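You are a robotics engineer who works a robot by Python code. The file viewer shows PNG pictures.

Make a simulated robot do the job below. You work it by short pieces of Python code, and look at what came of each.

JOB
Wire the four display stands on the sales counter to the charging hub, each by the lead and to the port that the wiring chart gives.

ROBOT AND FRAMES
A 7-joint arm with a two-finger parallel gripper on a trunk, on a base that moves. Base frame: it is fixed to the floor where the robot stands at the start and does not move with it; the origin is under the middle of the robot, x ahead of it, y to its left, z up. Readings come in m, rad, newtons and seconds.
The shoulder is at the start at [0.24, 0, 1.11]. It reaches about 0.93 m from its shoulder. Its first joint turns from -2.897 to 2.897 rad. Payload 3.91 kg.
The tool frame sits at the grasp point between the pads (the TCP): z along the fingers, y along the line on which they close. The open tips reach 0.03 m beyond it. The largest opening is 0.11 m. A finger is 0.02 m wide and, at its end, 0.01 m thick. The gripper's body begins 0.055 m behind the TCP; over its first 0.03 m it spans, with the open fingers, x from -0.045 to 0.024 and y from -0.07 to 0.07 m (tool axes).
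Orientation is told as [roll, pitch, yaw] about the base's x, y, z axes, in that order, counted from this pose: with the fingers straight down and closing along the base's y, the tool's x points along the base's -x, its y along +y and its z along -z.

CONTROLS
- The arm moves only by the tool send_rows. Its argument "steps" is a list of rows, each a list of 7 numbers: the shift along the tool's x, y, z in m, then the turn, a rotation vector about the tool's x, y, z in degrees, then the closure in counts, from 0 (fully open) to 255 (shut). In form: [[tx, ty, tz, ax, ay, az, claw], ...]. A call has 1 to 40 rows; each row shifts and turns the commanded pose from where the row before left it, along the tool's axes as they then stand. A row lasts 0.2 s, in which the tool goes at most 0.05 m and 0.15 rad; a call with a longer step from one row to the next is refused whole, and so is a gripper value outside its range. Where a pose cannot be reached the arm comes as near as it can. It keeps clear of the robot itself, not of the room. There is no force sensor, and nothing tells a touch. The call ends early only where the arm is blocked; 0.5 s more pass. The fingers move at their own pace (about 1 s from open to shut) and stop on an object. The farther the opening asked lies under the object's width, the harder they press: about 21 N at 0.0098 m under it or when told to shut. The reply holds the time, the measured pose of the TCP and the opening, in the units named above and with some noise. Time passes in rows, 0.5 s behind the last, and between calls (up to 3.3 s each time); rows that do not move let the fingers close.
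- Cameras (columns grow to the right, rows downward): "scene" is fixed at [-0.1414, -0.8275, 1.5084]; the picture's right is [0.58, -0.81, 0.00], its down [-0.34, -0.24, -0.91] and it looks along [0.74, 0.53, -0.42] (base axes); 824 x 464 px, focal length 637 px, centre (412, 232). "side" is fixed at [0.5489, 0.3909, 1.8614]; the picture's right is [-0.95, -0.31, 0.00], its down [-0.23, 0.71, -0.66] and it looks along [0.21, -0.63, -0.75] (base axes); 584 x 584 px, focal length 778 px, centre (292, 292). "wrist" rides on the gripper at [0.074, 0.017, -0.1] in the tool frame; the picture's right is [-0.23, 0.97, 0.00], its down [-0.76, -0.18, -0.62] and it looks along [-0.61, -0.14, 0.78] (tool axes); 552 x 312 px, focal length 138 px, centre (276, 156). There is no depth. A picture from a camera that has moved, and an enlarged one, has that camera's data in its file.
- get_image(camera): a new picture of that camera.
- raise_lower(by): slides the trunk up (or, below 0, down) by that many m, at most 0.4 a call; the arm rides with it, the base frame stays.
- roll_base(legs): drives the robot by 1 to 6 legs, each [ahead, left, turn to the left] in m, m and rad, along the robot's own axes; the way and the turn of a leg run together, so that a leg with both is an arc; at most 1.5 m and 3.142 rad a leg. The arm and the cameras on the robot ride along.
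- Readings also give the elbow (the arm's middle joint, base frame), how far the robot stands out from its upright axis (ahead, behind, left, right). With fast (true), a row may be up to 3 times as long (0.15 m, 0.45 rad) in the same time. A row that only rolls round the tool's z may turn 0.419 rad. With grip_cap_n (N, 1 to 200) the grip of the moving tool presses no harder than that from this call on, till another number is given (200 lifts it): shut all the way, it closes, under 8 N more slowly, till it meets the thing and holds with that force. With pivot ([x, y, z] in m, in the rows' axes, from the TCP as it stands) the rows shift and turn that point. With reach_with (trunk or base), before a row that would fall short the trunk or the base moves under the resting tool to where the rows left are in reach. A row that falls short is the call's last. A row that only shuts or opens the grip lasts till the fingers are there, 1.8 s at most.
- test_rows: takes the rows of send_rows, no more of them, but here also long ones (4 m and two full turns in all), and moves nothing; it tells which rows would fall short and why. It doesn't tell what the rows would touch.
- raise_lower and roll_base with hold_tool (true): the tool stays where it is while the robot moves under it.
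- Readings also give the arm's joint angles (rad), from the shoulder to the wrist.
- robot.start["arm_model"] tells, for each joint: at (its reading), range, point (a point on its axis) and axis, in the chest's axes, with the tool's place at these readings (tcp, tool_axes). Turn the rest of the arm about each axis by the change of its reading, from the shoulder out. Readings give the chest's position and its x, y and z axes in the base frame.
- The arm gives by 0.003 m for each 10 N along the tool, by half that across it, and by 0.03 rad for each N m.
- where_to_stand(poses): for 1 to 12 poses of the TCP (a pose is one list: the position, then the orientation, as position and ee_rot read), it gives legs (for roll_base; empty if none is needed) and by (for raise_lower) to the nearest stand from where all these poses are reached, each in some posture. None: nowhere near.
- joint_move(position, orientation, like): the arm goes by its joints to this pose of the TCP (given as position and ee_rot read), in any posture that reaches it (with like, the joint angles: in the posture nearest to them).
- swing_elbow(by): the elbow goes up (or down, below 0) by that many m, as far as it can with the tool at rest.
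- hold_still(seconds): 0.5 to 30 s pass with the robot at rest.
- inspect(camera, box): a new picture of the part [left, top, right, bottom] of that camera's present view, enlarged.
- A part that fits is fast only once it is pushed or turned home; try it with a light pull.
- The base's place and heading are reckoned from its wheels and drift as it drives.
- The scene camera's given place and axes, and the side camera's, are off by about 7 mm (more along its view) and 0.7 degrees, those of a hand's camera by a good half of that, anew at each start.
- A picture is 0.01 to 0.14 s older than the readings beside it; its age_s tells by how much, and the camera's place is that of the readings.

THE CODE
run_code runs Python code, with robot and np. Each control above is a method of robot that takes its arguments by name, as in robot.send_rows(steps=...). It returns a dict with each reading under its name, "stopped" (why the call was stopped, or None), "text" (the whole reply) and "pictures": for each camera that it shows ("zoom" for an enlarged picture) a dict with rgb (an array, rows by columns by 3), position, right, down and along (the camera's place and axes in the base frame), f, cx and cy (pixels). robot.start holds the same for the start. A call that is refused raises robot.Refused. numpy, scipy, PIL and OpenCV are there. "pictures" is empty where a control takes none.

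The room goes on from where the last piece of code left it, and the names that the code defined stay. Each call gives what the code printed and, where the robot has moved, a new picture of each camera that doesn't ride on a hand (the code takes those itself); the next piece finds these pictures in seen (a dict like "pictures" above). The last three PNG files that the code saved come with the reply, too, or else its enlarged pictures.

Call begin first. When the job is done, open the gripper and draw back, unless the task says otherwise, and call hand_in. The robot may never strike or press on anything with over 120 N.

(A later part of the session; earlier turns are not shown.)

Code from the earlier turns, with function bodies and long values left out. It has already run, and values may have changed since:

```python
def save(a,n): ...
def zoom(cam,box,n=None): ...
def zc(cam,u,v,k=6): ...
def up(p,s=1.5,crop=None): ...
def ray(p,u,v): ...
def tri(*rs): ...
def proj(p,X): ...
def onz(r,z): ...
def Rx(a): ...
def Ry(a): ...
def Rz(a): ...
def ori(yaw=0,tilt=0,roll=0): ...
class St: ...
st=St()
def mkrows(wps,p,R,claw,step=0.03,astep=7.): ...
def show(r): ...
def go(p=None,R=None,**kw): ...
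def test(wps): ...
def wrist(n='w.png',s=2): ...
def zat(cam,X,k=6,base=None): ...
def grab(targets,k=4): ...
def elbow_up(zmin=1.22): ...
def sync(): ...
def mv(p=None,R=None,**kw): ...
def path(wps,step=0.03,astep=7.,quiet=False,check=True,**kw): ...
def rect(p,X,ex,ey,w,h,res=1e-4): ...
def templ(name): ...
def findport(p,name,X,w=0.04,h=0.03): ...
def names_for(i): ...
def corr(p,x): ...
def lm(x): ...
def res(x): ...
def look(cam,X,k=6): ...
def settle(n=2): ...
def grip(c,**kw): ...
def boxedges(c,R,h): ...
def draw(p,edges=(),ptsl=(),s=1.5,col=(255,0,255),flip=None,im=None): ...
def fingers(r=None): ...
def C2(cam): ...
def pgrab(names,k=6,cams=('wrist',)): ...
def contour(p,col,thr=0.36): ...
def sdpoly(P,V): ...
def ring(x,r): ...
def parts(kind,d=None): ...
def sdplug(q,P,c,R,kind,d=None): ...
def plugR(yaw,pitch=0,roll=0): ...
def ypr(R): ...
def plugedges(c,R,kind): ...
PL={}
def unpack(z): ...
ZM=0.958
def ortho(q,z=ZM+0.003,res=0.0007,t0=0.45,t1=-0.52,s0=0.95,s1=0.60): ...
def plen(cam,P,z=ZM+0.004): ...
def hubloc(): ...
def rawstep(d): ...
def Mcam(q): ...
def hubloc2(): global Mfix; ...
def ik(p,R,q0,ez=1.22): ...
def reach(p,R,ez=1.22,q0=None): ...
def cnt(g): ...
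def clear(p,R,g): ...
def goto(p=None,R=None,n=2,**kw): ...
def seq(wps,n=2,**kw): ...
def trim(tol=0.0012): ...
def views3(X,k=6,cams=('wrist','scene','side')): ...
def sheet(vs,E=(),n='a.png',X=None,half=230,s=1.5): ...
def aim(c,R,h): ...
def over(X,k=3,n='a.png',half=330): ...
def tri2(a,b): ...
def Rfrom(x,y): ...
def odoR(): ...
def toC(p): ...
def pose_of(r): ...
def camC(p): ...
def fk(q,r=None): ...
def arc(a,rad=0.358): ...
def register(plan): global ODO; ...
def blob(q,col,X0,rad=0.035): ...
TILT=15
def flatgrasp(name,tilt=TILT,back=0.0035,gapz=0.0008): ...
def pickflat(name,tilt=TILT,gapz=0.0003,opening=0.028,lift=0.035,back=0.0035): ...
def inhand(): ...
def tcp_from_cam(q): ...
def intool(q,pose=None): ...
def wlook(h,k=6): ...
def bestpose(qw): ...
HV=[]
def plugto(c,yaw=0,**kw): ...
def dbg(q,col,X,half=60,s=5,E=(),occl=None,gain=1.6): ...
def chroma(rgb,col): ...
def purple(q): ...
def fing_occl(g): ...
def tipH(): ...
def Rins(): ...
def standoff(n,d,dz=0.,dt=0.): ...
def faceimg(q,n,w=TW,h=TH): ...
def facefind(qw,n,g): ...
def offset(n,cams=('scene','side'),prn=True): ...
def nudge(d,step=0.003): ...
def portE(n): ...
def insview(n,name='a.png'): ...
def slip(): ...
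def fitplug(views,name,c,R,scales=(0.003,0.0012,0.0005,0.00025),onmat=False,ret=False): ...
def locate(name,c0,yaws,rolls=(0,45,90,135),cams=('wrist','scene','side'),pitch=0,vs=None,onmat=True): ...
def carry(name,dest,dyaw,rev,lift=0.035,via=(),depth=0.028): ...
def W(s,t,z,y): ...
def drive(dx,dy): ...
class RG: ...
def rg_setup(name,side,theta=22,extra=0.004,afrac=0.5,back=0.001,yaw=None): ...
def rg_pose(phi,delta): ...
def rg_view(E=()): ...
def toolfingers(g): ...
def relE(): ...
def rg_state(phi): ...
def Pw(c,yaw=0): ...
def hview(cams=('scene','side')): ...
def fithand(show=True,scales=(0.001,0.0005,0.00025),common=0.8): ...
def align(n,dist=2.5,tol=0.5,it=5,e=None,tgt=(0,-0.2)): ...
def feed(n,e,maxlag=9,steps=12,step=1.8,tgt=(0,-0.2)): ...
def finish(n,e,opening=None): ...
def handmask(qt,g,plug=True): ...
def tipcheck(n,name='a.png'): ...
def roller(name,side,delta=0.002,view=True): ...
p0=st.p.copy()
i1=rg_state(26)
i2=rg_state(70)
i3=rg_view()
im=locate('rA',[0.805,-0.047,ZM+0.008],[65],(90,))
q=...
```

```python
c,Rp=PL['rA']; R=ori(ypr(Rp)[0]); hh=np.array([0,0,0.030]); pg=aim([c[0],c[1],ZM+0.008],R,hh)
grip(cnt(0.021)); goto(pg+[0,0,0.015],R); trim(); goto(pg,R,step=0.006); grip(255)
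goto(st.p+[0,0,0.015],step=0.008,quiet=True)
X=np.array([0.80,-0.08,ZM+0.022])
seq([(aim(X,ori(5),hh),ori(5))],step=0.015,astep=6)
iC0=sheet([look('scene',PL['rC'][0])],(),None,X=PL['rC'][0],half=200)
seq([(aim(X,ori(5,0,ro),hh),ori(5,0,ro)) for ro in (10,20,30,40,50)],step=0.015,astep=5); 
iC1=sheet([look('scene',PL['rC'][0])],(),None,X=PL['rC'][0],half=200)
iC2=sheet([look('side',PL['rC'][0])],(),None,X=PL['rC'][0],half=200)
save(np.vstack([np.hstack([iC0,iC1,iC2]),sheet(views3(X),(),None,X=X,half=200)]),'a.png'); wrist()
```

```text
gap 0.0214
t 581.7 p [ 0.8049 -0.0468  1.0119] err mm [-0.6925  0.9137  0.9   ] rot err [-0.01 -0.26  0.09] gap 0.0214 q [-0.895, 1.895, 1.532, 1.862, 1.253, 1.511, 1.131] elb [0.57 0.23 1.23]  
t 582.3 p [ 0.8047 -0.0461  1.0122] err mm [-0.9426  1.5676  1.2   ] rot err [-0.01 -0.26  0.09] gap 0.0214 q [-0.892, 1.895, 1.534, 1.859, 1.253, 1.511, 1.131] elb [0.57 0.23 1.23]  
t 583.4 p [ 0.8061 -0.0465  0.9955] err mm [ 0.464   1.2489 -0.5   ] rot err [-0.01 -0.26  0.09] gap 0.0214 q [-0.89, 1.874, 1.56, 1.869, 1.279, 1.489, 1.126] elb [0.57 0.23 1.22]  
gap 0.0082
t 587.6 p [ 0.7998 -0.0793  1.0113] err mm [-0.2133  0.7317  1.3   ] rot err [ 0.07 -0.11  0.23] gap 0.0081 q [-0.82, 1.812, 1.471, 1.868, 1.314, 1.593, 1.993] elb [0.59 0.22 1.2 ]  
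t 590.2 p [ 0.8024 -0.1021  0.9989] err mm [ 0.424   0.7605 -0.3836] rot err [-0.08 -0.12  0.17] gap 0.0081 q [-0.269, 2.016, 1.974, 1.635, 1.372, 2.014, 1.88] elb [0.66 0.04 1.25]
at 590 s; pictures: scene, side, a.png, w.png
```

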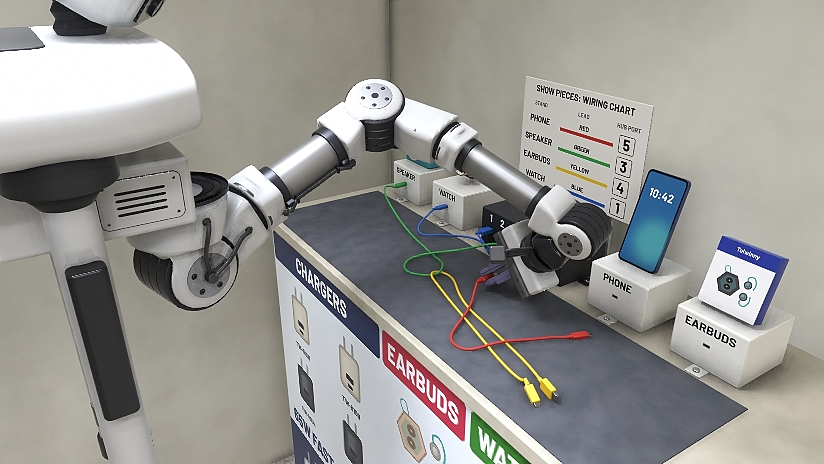

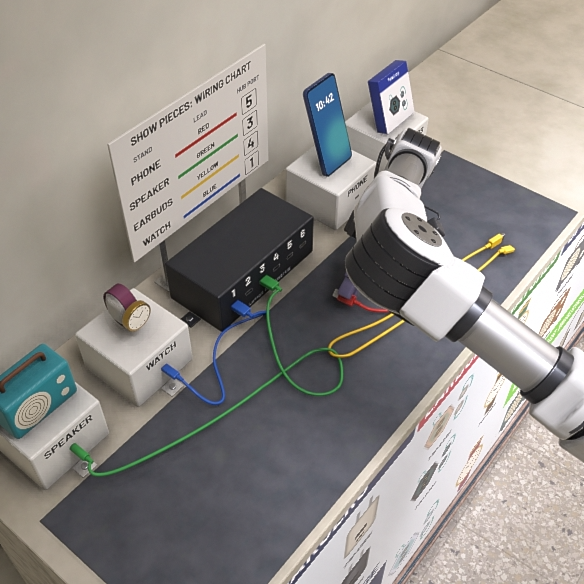

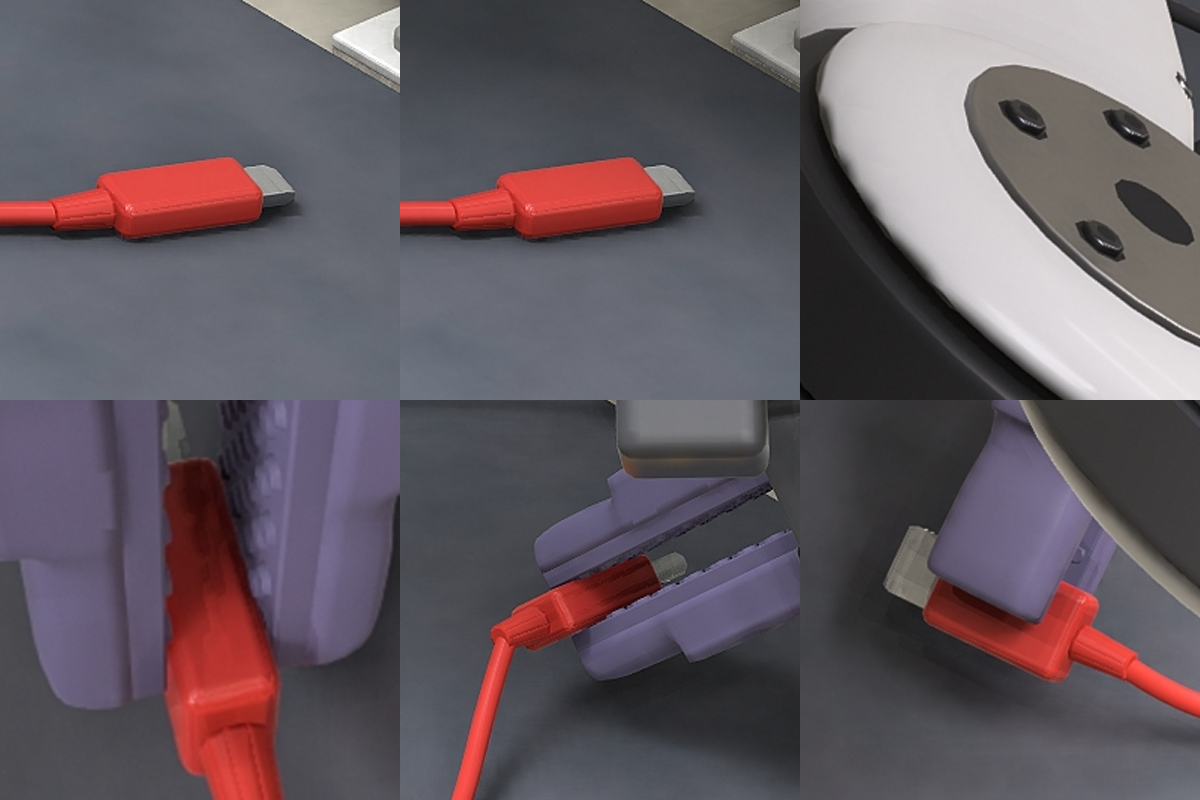

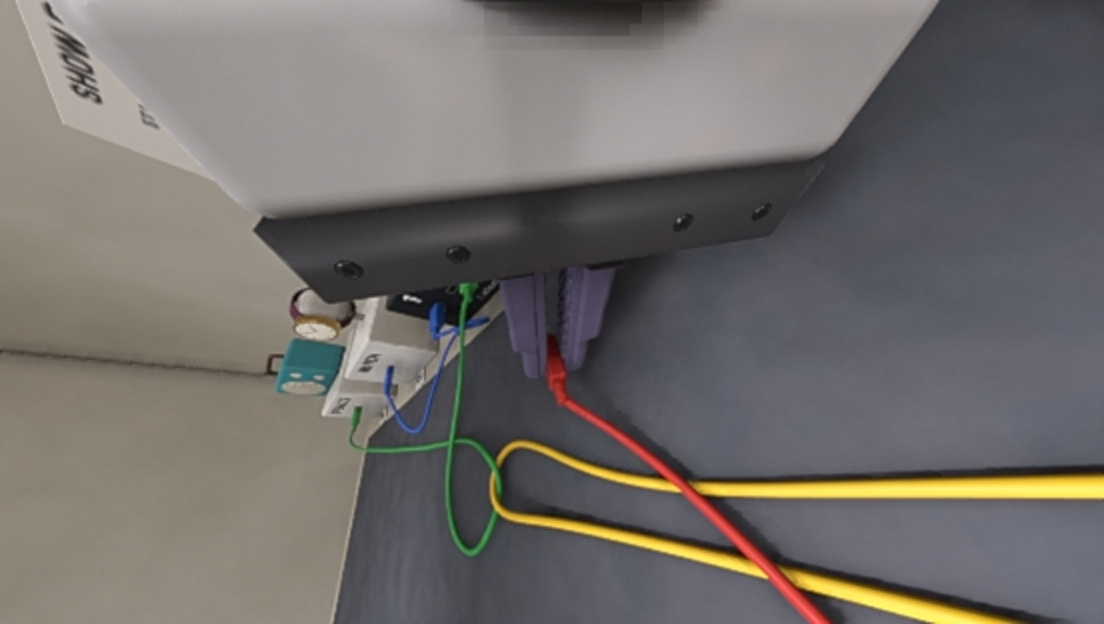

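```python
X=np.array([0.80,-0.08,ZM+0.0145]); R=ori(5,0,50)
goto(aim(X,R,hh),R,step=0.004); grip(cnt(0.013))
i1=sheet(views3(X),(),None,X=X,half=200)
goto(st.p-st.R[:,2]*0.02,step=0.004)
i2=sheet(views3(X),(),None,X=X,half=200)
i3=np.hstack([sheet([look('scene',PL['rC'][0])],(),None,X=PL['rC'][0],half=200)]*3)
save(np.vstack([i1,i2,i3]),'a.png')
```

```text
t 591.0 p [ 0.8037 -0.1014  0.991 ] err mm [ 1.6602  1.4473 -0.7836] rot err [-0.2  -0.13  0.23] gap 0.0081 q [-0.265, 2.002, 1.981, 1.634, 1.381, 2.007, 1.874] elb [0.66 0.04 1.25]  
gap 0.0129
t 593.8 p [ 0.8029 -0.1191  1.0042] err mm [-0.4277 -0.9217 -0.4394] rot err [-0.26 -0.14  0.17] gap 0.0129 q [-0.22, 2.033, 1.998, 1.602, 1.339, 2.009, 1.883] elb [0.66 0.03 1.26]
at 594 s; pictures: scene, side, a.png
```

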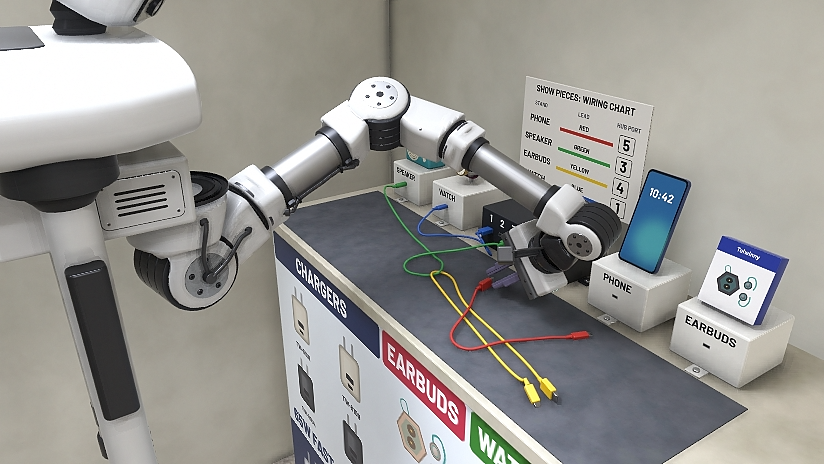

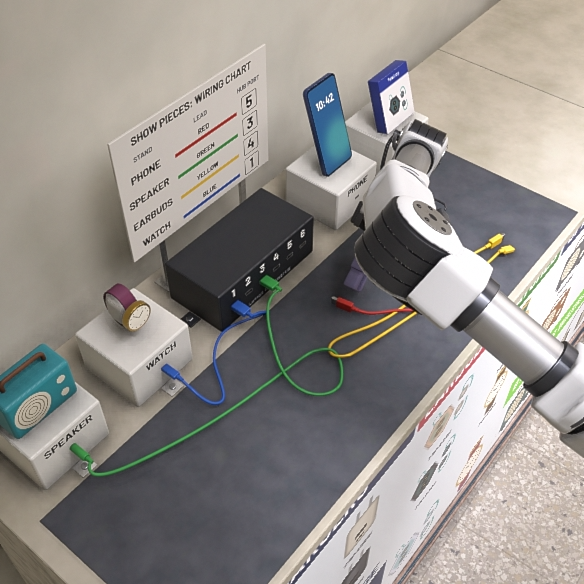

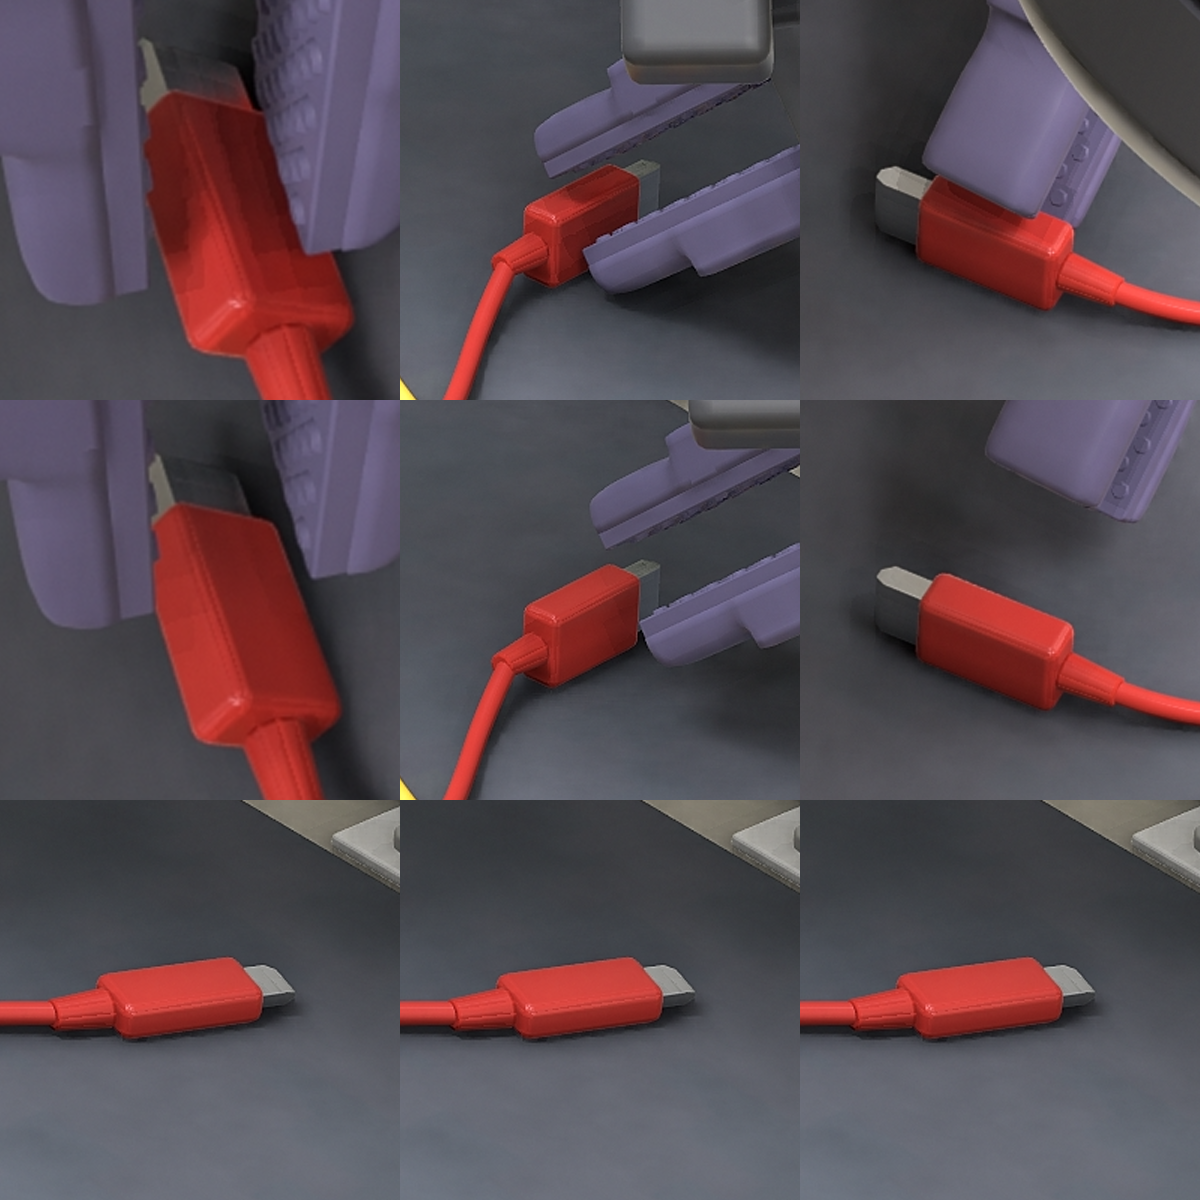

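```python
goto(st.p+[0,0,0.03],step=0.01,quiet=True)
seq([(np.array([0.80,-0.15,1.05]),ori(0,0,25)),(np.array([0.812,-0.275,1.03]),ori(-15,TILT,0))],step=0.02,astep=5); elbow_up(1.2)
grip(cnt(0.04)); settle(1)
im=locate('rC',[0.821,-0.274,ZM+0.004],[-15],(0,20,-20)); save(im,'a.png'); wrist()
```

```text
t 598.0 p [ 0.8148 -0.2731  1.0301] err mm [2.799  1.9105 0.1   ] rot err [0.24 0.04 0.23] gap 0.0129 q [-0.398, 1.89, 1.532, 1.768, 1.485, 1.433, 2.014] elb [0.66 0.09 1.23]  
gap 0.0399
rC [ 0.8255 -0.2709  0.9612] [-19.9  -0.4  -2.5] [161, 176, 0] [ 1.4  0.   0.3 -0.2  0.   0. ]
at 599 s; pictures: scene, side, a.png, w.png
```

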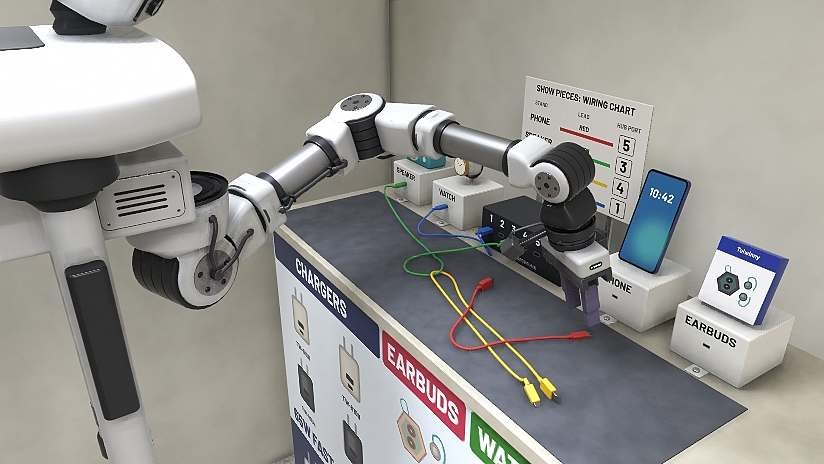

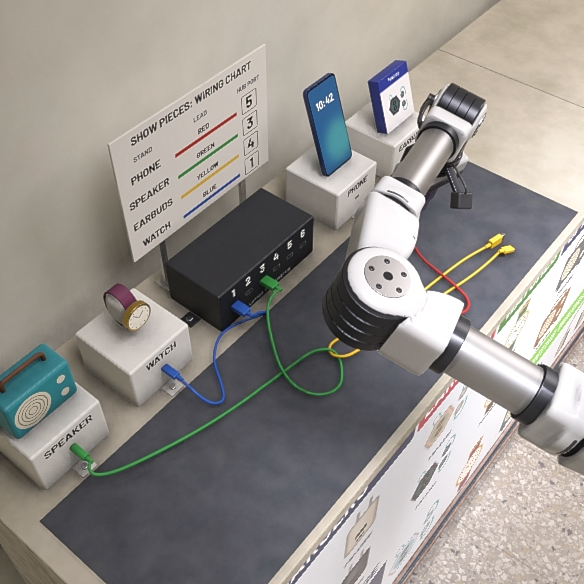

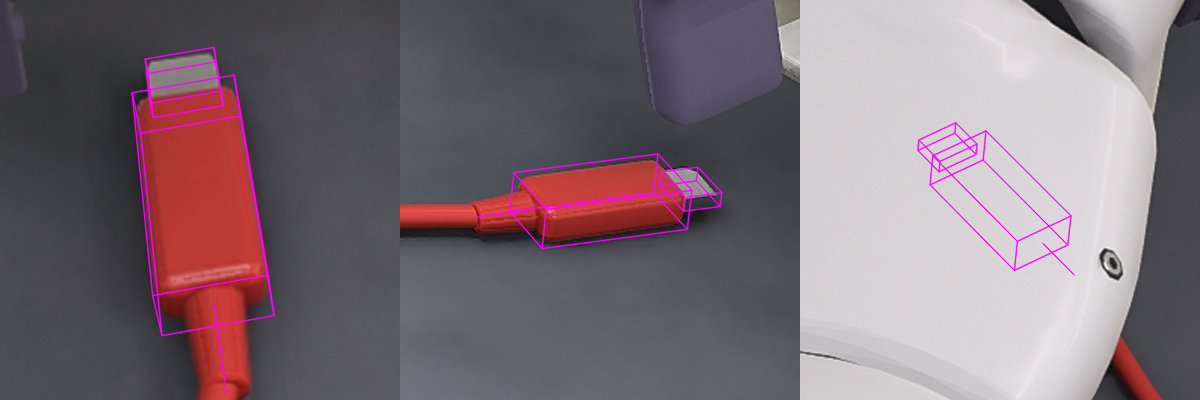

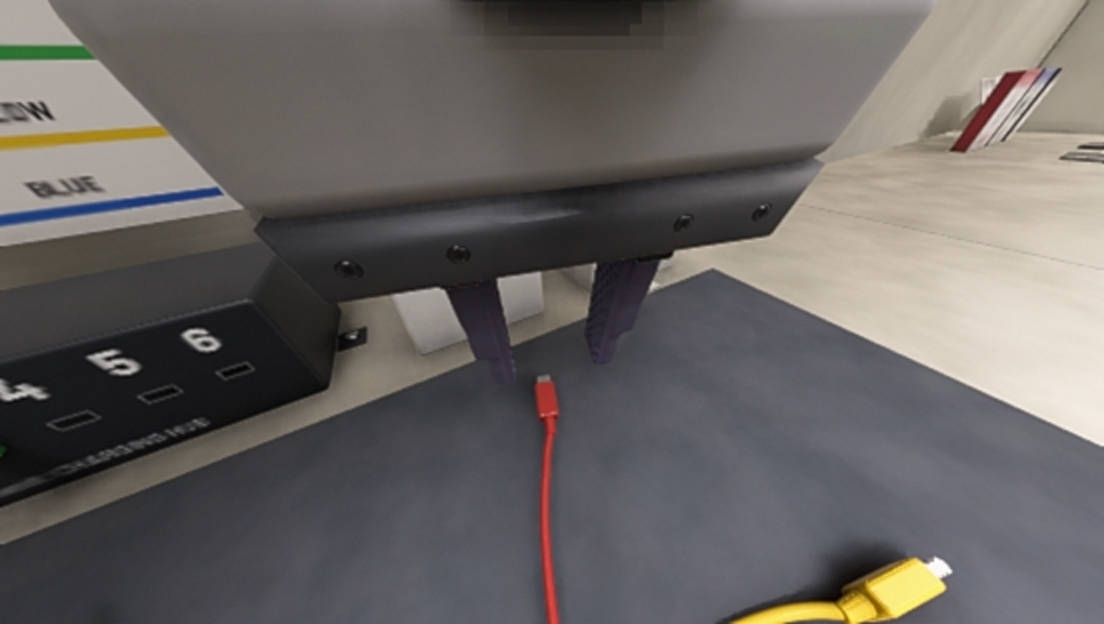

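```python
im=pickflat('rC',opening=0.024,gapz=0.0); save(im,'b.png')
HV.clear(); hview()
plugto([0.83,-0.265,1.01],-30,quiet=True); elbow_up(1.2); hview()
plugto([0.83,-0.26,1.02],20,quiet=True); hview()
plugto([0.84,-0.258,1.0],0,quiet=True); hview()
fithand()
```

```text
gap 0.0241
t 601.1 p [ 0.8188 -0.2661  1.0016] err mm [0.7614 2.1439 0.034 ] rot err [0.16 0.11 0.19] gap 0.0241 q [-0.422, 1.845, 1.564, 1.789, 1.525, 1.386, 2.103] elb [0.66 0.1  1.21]  
t 601.7 p [ 0.8184 -0.2677  1.0023] err mm [0.4208 0.5148 0.734 ] rot err [0.16 0.11 0.19] gap 0.0241 q [-0.419, 1.847, 1.564, 1.789, 1.525, 1.386, 2.098] elb [0.66 0.1  1.21]  
t 602.8 p [ 0.8182 -0.2701  0.9904] err mm [ 0.2368 -1.8038  0.834 ] rot err [0.16 0.11 0.19] gap 0.0241 q [-0.415, 1.833, 1.583, 1.798, 1.545, 1.37, 2.087] elb [0.66 0.09 1.21]  
gap 0.0114
t 605.1 p [ 0.8206 -0.2689  1.0235] err mm [ 2.5939 -0.6884 -1.066 ] rot err [0.16 0.11 0.19] gap 0.0114 q [-0.417, 1.871, 1.532, 1.766, 1.491, 1.414, 2.117] elb [0.66 0.09 1.22]  
h mm [-0.73 -0.07 31.64] ypr [ 0.51 -1.37 -0.69] sd [0.23 0.08 0.43] true-reading [-0.35  1.08  1.21] shifts [ 0.7  0.1  0.   0.  -0.4  0.9 -0.4 -0.5  0.2  0.  -0.   0.  -0.5  0.   0.   0. ] [177, 174, 73, 0, 68, 9, 77, 0, 70, 0]
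at 609 s; pictures: scene, side, b.png, a.png
```

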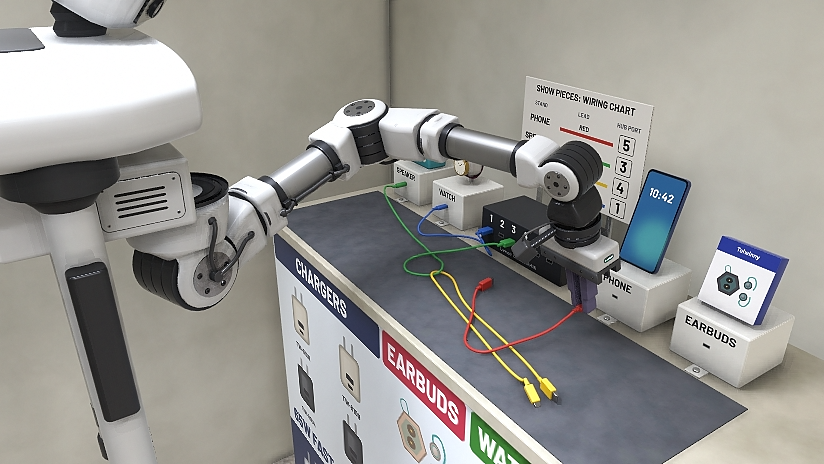

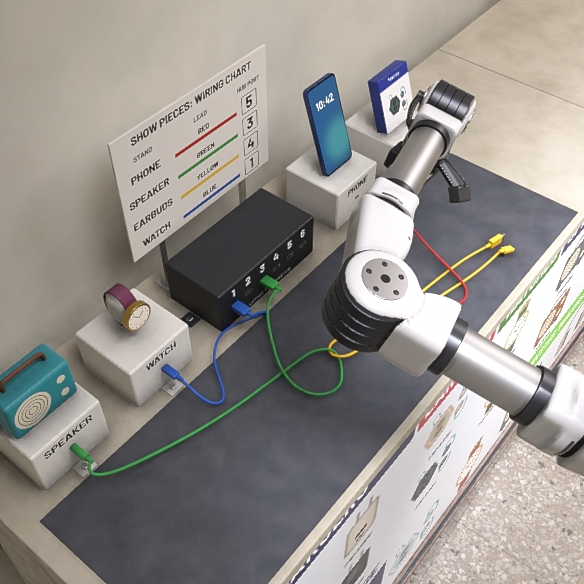

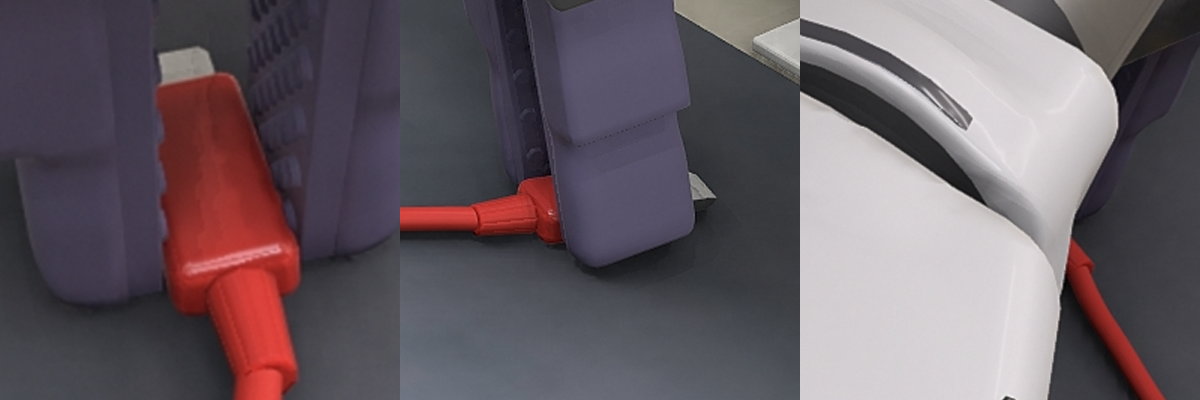

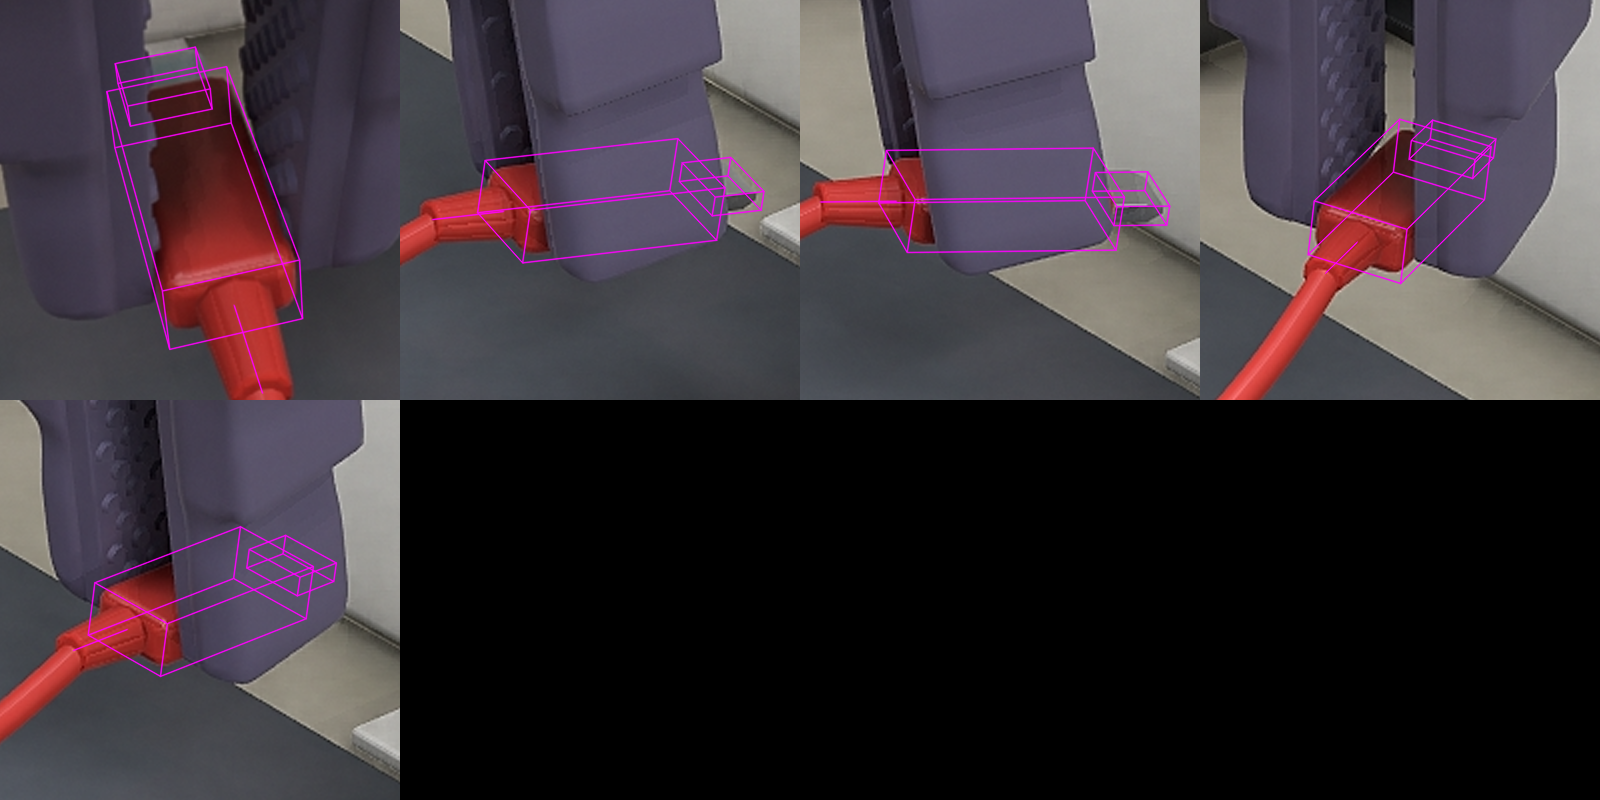

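```python
goto(*standoff('pho',0.025)); elbow_up(1.2); goto(*standoff('pho',0.012),step=0.008); trim(); e=offset('pho'); e=align('pho',e=e); insview('pho')
```

```text
t 610.0 p [ 0.8561 -0.2589  1.0281] err mm [-0.2813 -0.4104  2.2067] rot err [-0.27 -0.08 -0.13] gap 0.0113 q [-0.368, 1.861, 1.545, 1.651, 1.553, 1.491, 1.845] elb [0.66 0.08 1.22]  
t 610.8 p [ 0.8701 -0.2604  1.0277] err mm [ 0.7737 -1.9677  1.8067] rot err [-0.27 -0.08 -0.08] gap 0.0113 q [-0.351, 1.855, 1.553, 1.602, 1.557, 1.489, 1.878] elb [0.66 0.07 1.21]  
t 611.5 p [ 0.869  -0.2575  1.0258] err mm [-0.3335  0.9279 -0.0933] rot err [-0.27 -0.08 -0.08] gap 0.0113 q [-0.356, 1.854, 1.553, 1.607, 1.559, 1.485, 1.878] elb [0.67 0.07 1.21]  
tip-socket [-13.53   0.57   1.59] ncc 0.98 vs reading [-1.28 -0.01  1.11] cam shifts [-0.03 -0.58] [72] plug ypr [ 0.8  0.1 -0.9]
tip-socket [-1.94 -0.34 -1.87] ncc 0.96 vs reading [-1.83  0.2   0.66] cam shifts [-0.08 -0.52] [71] plug ypr [ 0.8 -0.  -0.9]
tip-socket [-2.02 -0.19 -0.29] ncc 0.96 vs reading [-1.03  0.02  1.2 ] cam shifts [-0.   -0.53] [73] plug ypr [ 0.8  0.  -0.9]
at 614 s; pictures: scene, side, a.png
```

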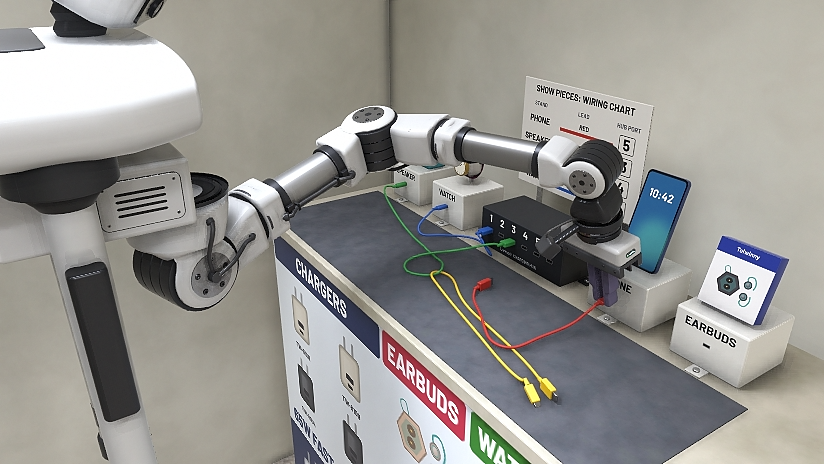

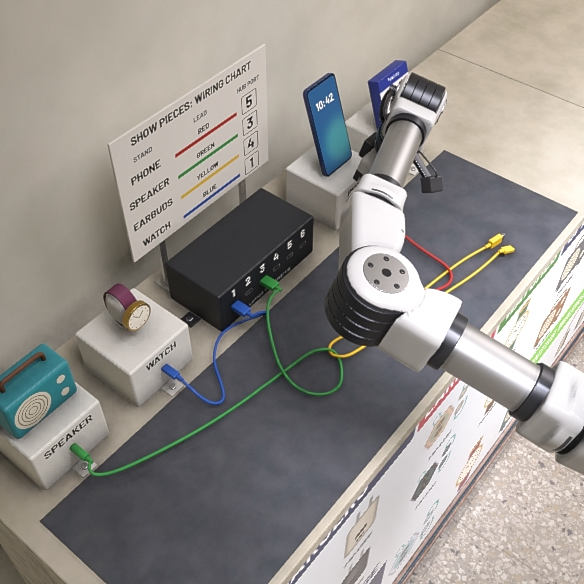

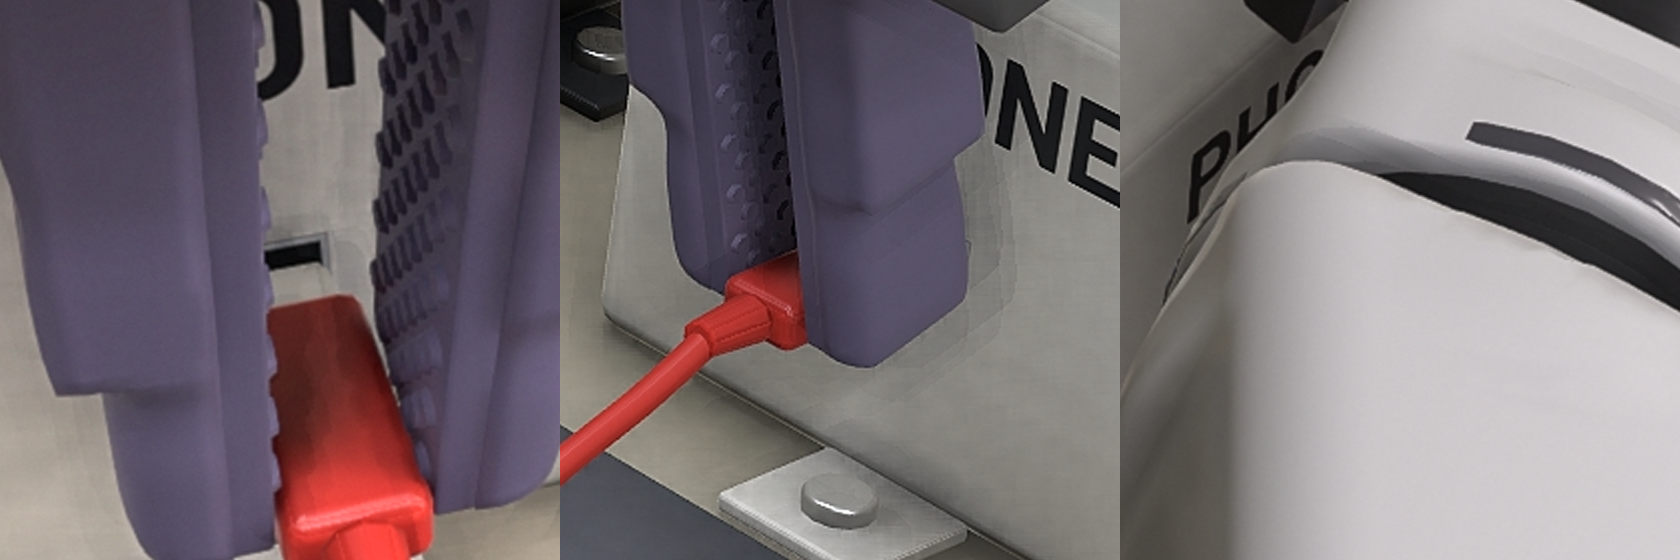

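```python
e=feed('pho',e,step=1.5); insview('pho')
```

```text
aim -0.5 slip 0.12 tip-socket [-1.29 -0.05 -0.24] ncc 0.95 vs reading [-1.92  0.16  0.31] cam shifts [-0.05 -0.5 ] [70] plug ypr [ 0.8  0.  -0.9]
aim 1.0 slip -0.03 tip-socket [-0.16  0.82 -0.99] ncc 0.96 vs reading [-1.27 -0.07  1.44] cam shifts [-0.11 -0.47] [60] plug ypr [ 0.8  0.  -0.9]
aim 2.5 slip 0.04 tip-socket [ 1.58  0.53 -0.97] ncc 0.94 vs reading [-1.85  0.08  1.14] cam shifts [-0.18 -0.46] [67] plug ypr [ 1.1 -0.1 -0.5]
aim 4.0 slip 0.03 tip-socket [ 1.41  0.64 -1.02] ncc 0.94 vs reading [-1.47 -0.1   0.94] cam shifts [-0.05 -0.5 ] [64] plug ypr [ 1.1 -0.3 -0.6]
aim 5.5 slip 0.04 tip-socket [ 2.06  0.52 -1.02] ncc 0.94 vs reading [-1.18  0.39  1.97] cam shifts [-0.18 -0.48] [59] plug ypr [ 1.1 -0.5 -0.5]
aim 7.0 slip 0.07 tip-socket [ 3.12  0.34 -0.86] ncc 0.94 vs reading [-1.73  0.04  0.71] cam shifts [-0.08 -0.46] [68] plug ypr [ 1.  -0.7 -0.6]
aim 8.5 slip 0.06 tip-socket [ 4.12  0.12 -0.84] ncc 0.94 vs reading [-1.89 -0.38  1.41] cam shifts [-0.2  -0.47] [68] plug ypr [ 0.9 -0.9 -0.6]
aim 10.0 slip 0.16 tip-socket [ 5.74  0.13 -0.91] ncc 0.95 vs reading [-1.2  -0.72  1.21] cam shifts [ 0.01 -0.51] [64] plug ypr [ 1.  -0.8 -0.6]
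aim 11.5 slip 0.11 tip-socket [ 7.05  0.1  -0.76] ncc 0.95 vs reading [-1.6 -0.3  1. ] cam shifts [-0.1  -0.44] [71] plug ypr [ 0.9 -0.8 -0.7]
home
at 622 s; pictures: scene, side, a.png
```

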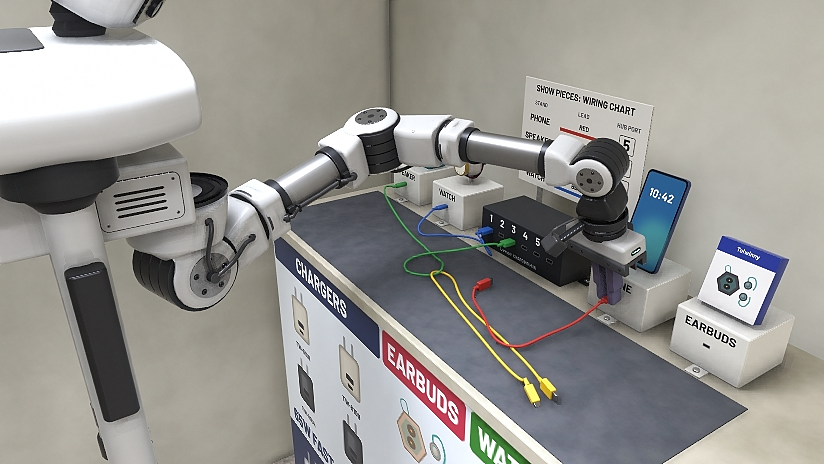

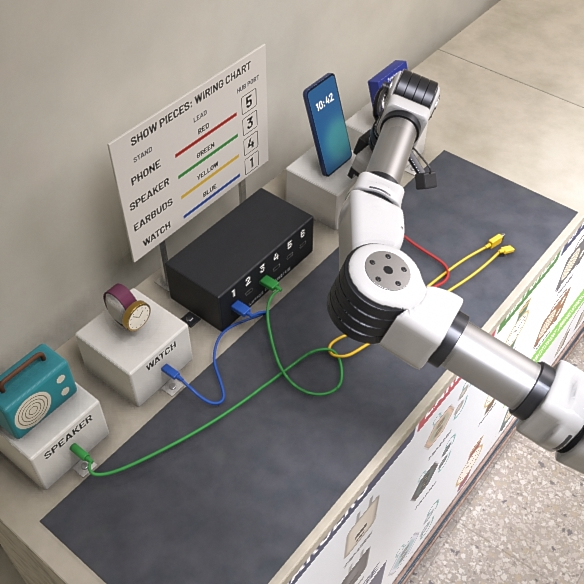

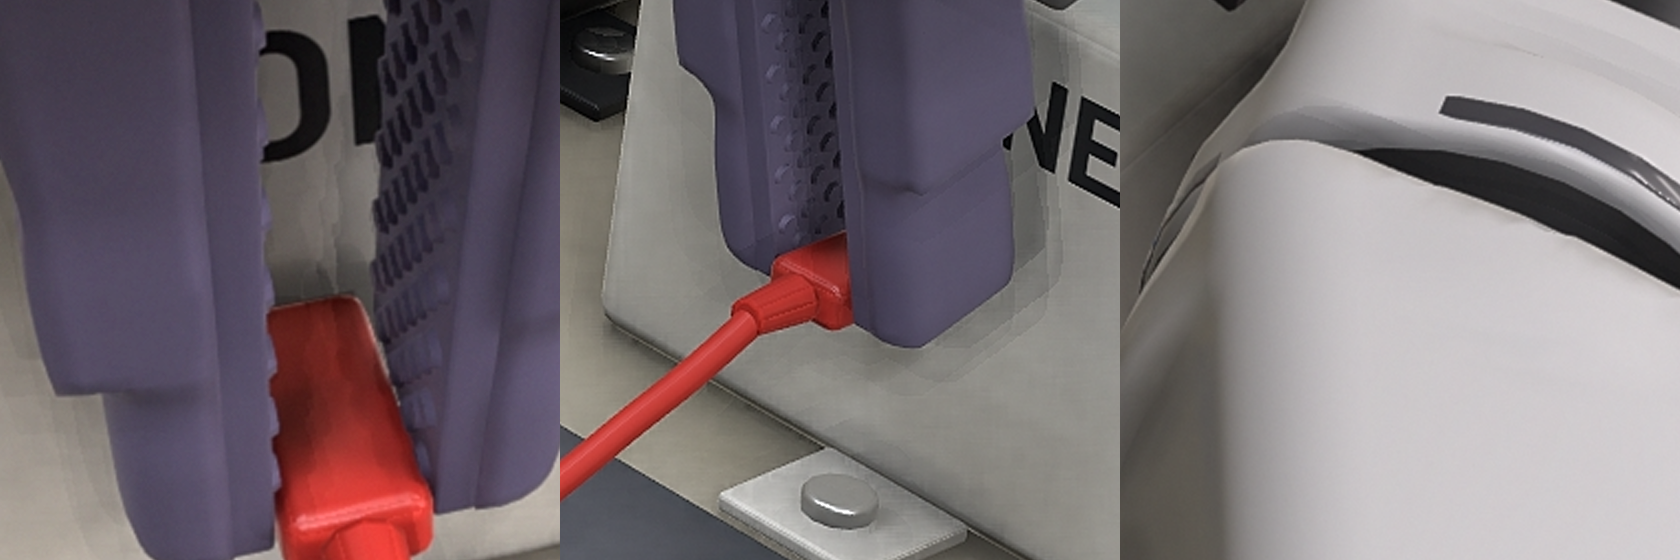

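```python
nudge([1.8,0,0],0.001); st.cum+=1.8; e=offset('pho')
finish('pho',e); goto(st.p+[-0.03,0,0.02],quiet=True); insview('pho'); wrist()
```

```text
tip-socket [ 7.24  0.11 -0.78] ncc 0.96 vs reading [-1.41  0.22  0.69] cam shifts [-0.01 -0.45] [71] plug ypr [ 0.8 -1.2 -0.6]
aim 12.2 slip 0.1 tip-socket [ 7.29  0.16 -0.69] ncc 0.94 vs reading [-1.43  0.49  0.39] cam shifts [-0.01 -0.41] [73] plug ypr [ 0.9 -0.8 -0.6]
aim 9.2 slip 0.11 tip-socket [ 7.31  0.14 -0.73] ncc 0.95 vs reading [-1.36  0.51  0.56] cam shifts [ 0.01 -0.45] [72] plug ypr [ 0.8 -0.5 -0.8]
aim 5.2 slip 0.11 tip-socket [ 7.22  0.22 -0.67] ncc 0.96 vs reading [-1.35 -0.55  0.86] cam shifts [-0.01 -0.47] [69] plug ypr [ 0.9  0.3 -0.9]
aim 7.2 slip 0.11 tip-socket [ 7.28  0.22 -0.73] ncc 0.95 vs reading [-1.45  0.13  1.12] cam shifts [-0.09 -0.47] [69] plug ypr [ 1.1 -0.1 -0.7]
gap 0.017
t 629.3 p [ 0.8788 -0.2575  1.052 ] err mm [ 0.5711  1.5112 -2.3533] rot err [0.16 0.04 0.28] gap 0.017 q [-0.337, 1.885, 1.532, 1.543, 1.525, 1.52, 1.918] elb [0.67 0.06 1.22]
at 630 s; pictures: scene, side, a.png, w.png
```

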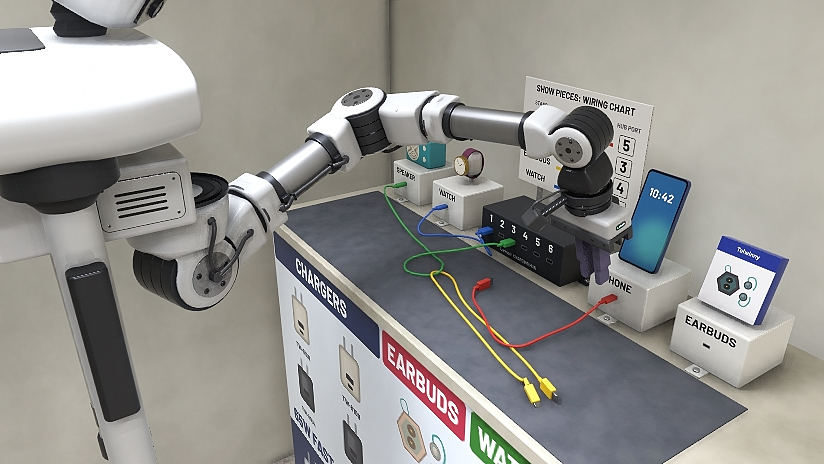

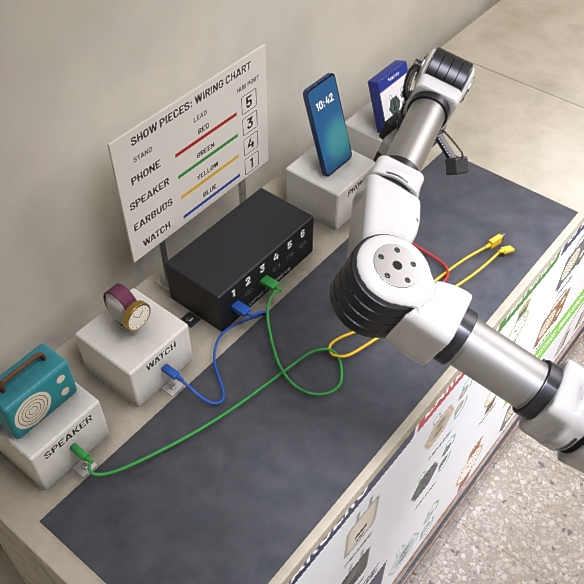

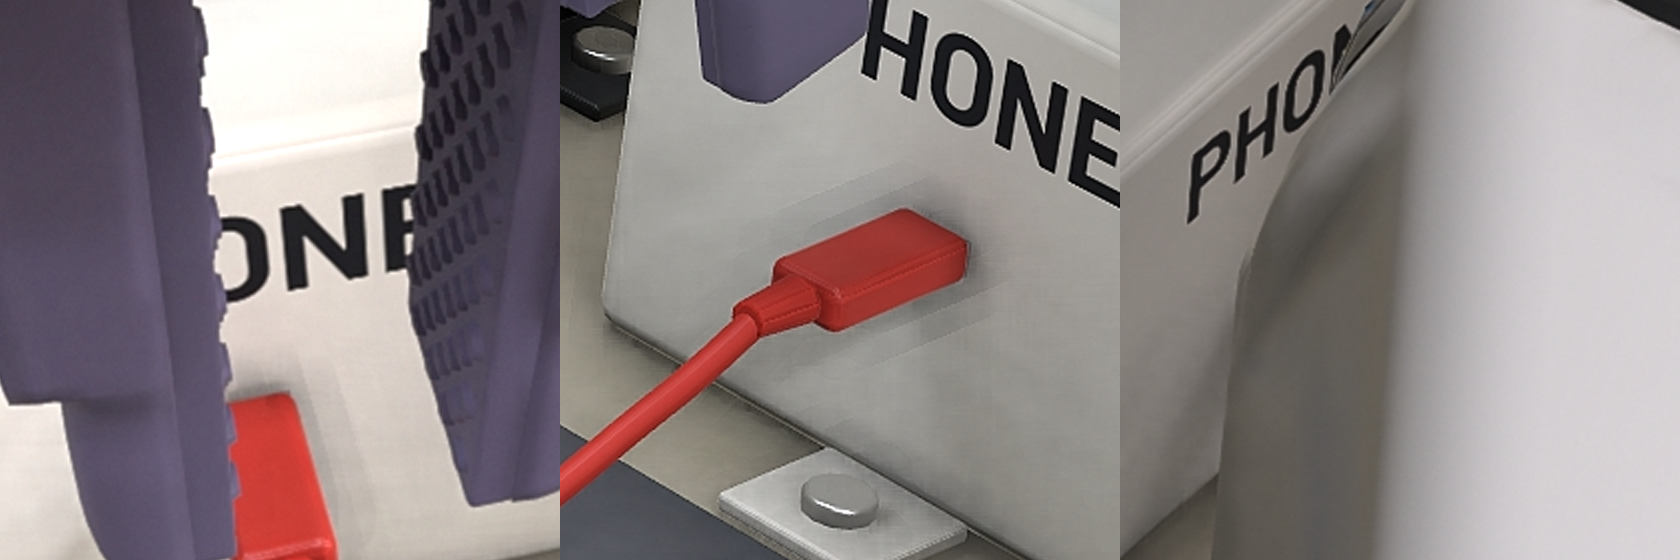

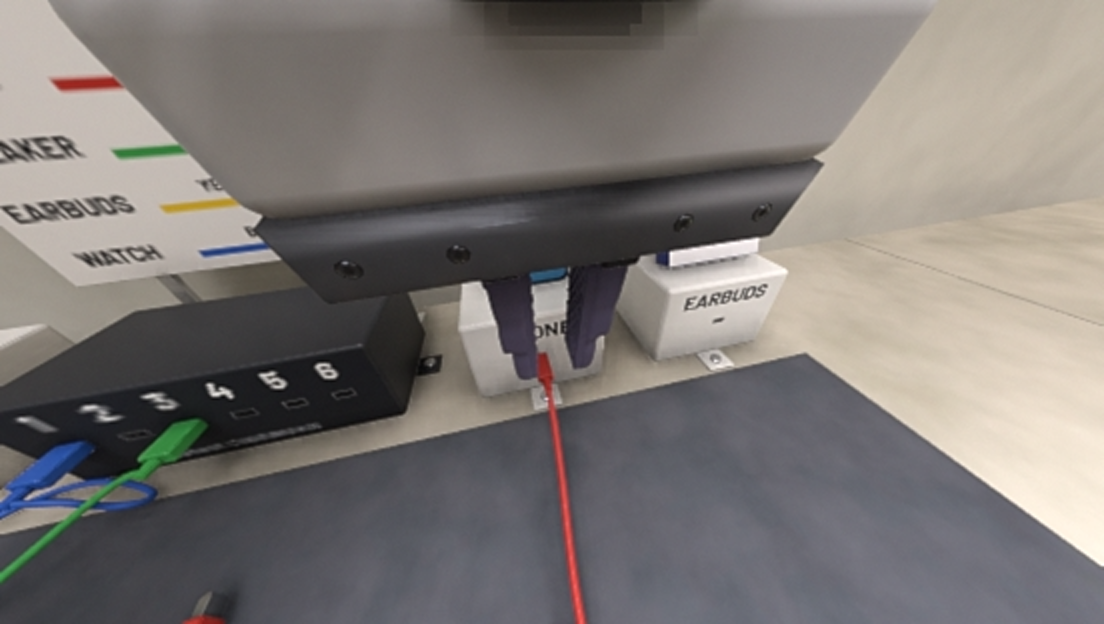

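```python
grip(cnt(0.045))
seq([(np.array([0.81,-0.17,1.07]),ori(0,5)),(np.array([0.795,-0.075,1.03]),ori(0,0,0))],step=0.02,astep=5); elbow_up(1.2); settle(1)
im=locate('rA',[0.80,-0.075,ZM+0.008],[-5,10],(90,)); save(im,'a.png'); wrist()
```

```text
gap 0.0451
t 634.0 p [ 0.7938 -0.0747  1.0292] err mm [-1.2353  0.281  -0.8   ] rot err [-0.06  0.06  0.01] gap 0.0451 q [-0.838, 1.799, 1.414, 1.873, 1.304, 1.649, 2.082] elb [0.59 0.22 1.19]  
rA [ 0.7969 -0.0743  0.9652] [ 5.3  0.2 87.5] [168, 149, 0] [ 1.8  0.1  0.4 -0.3  0.   0. ]
at 636 s; pictures: scene, side, a.png, w.png
```

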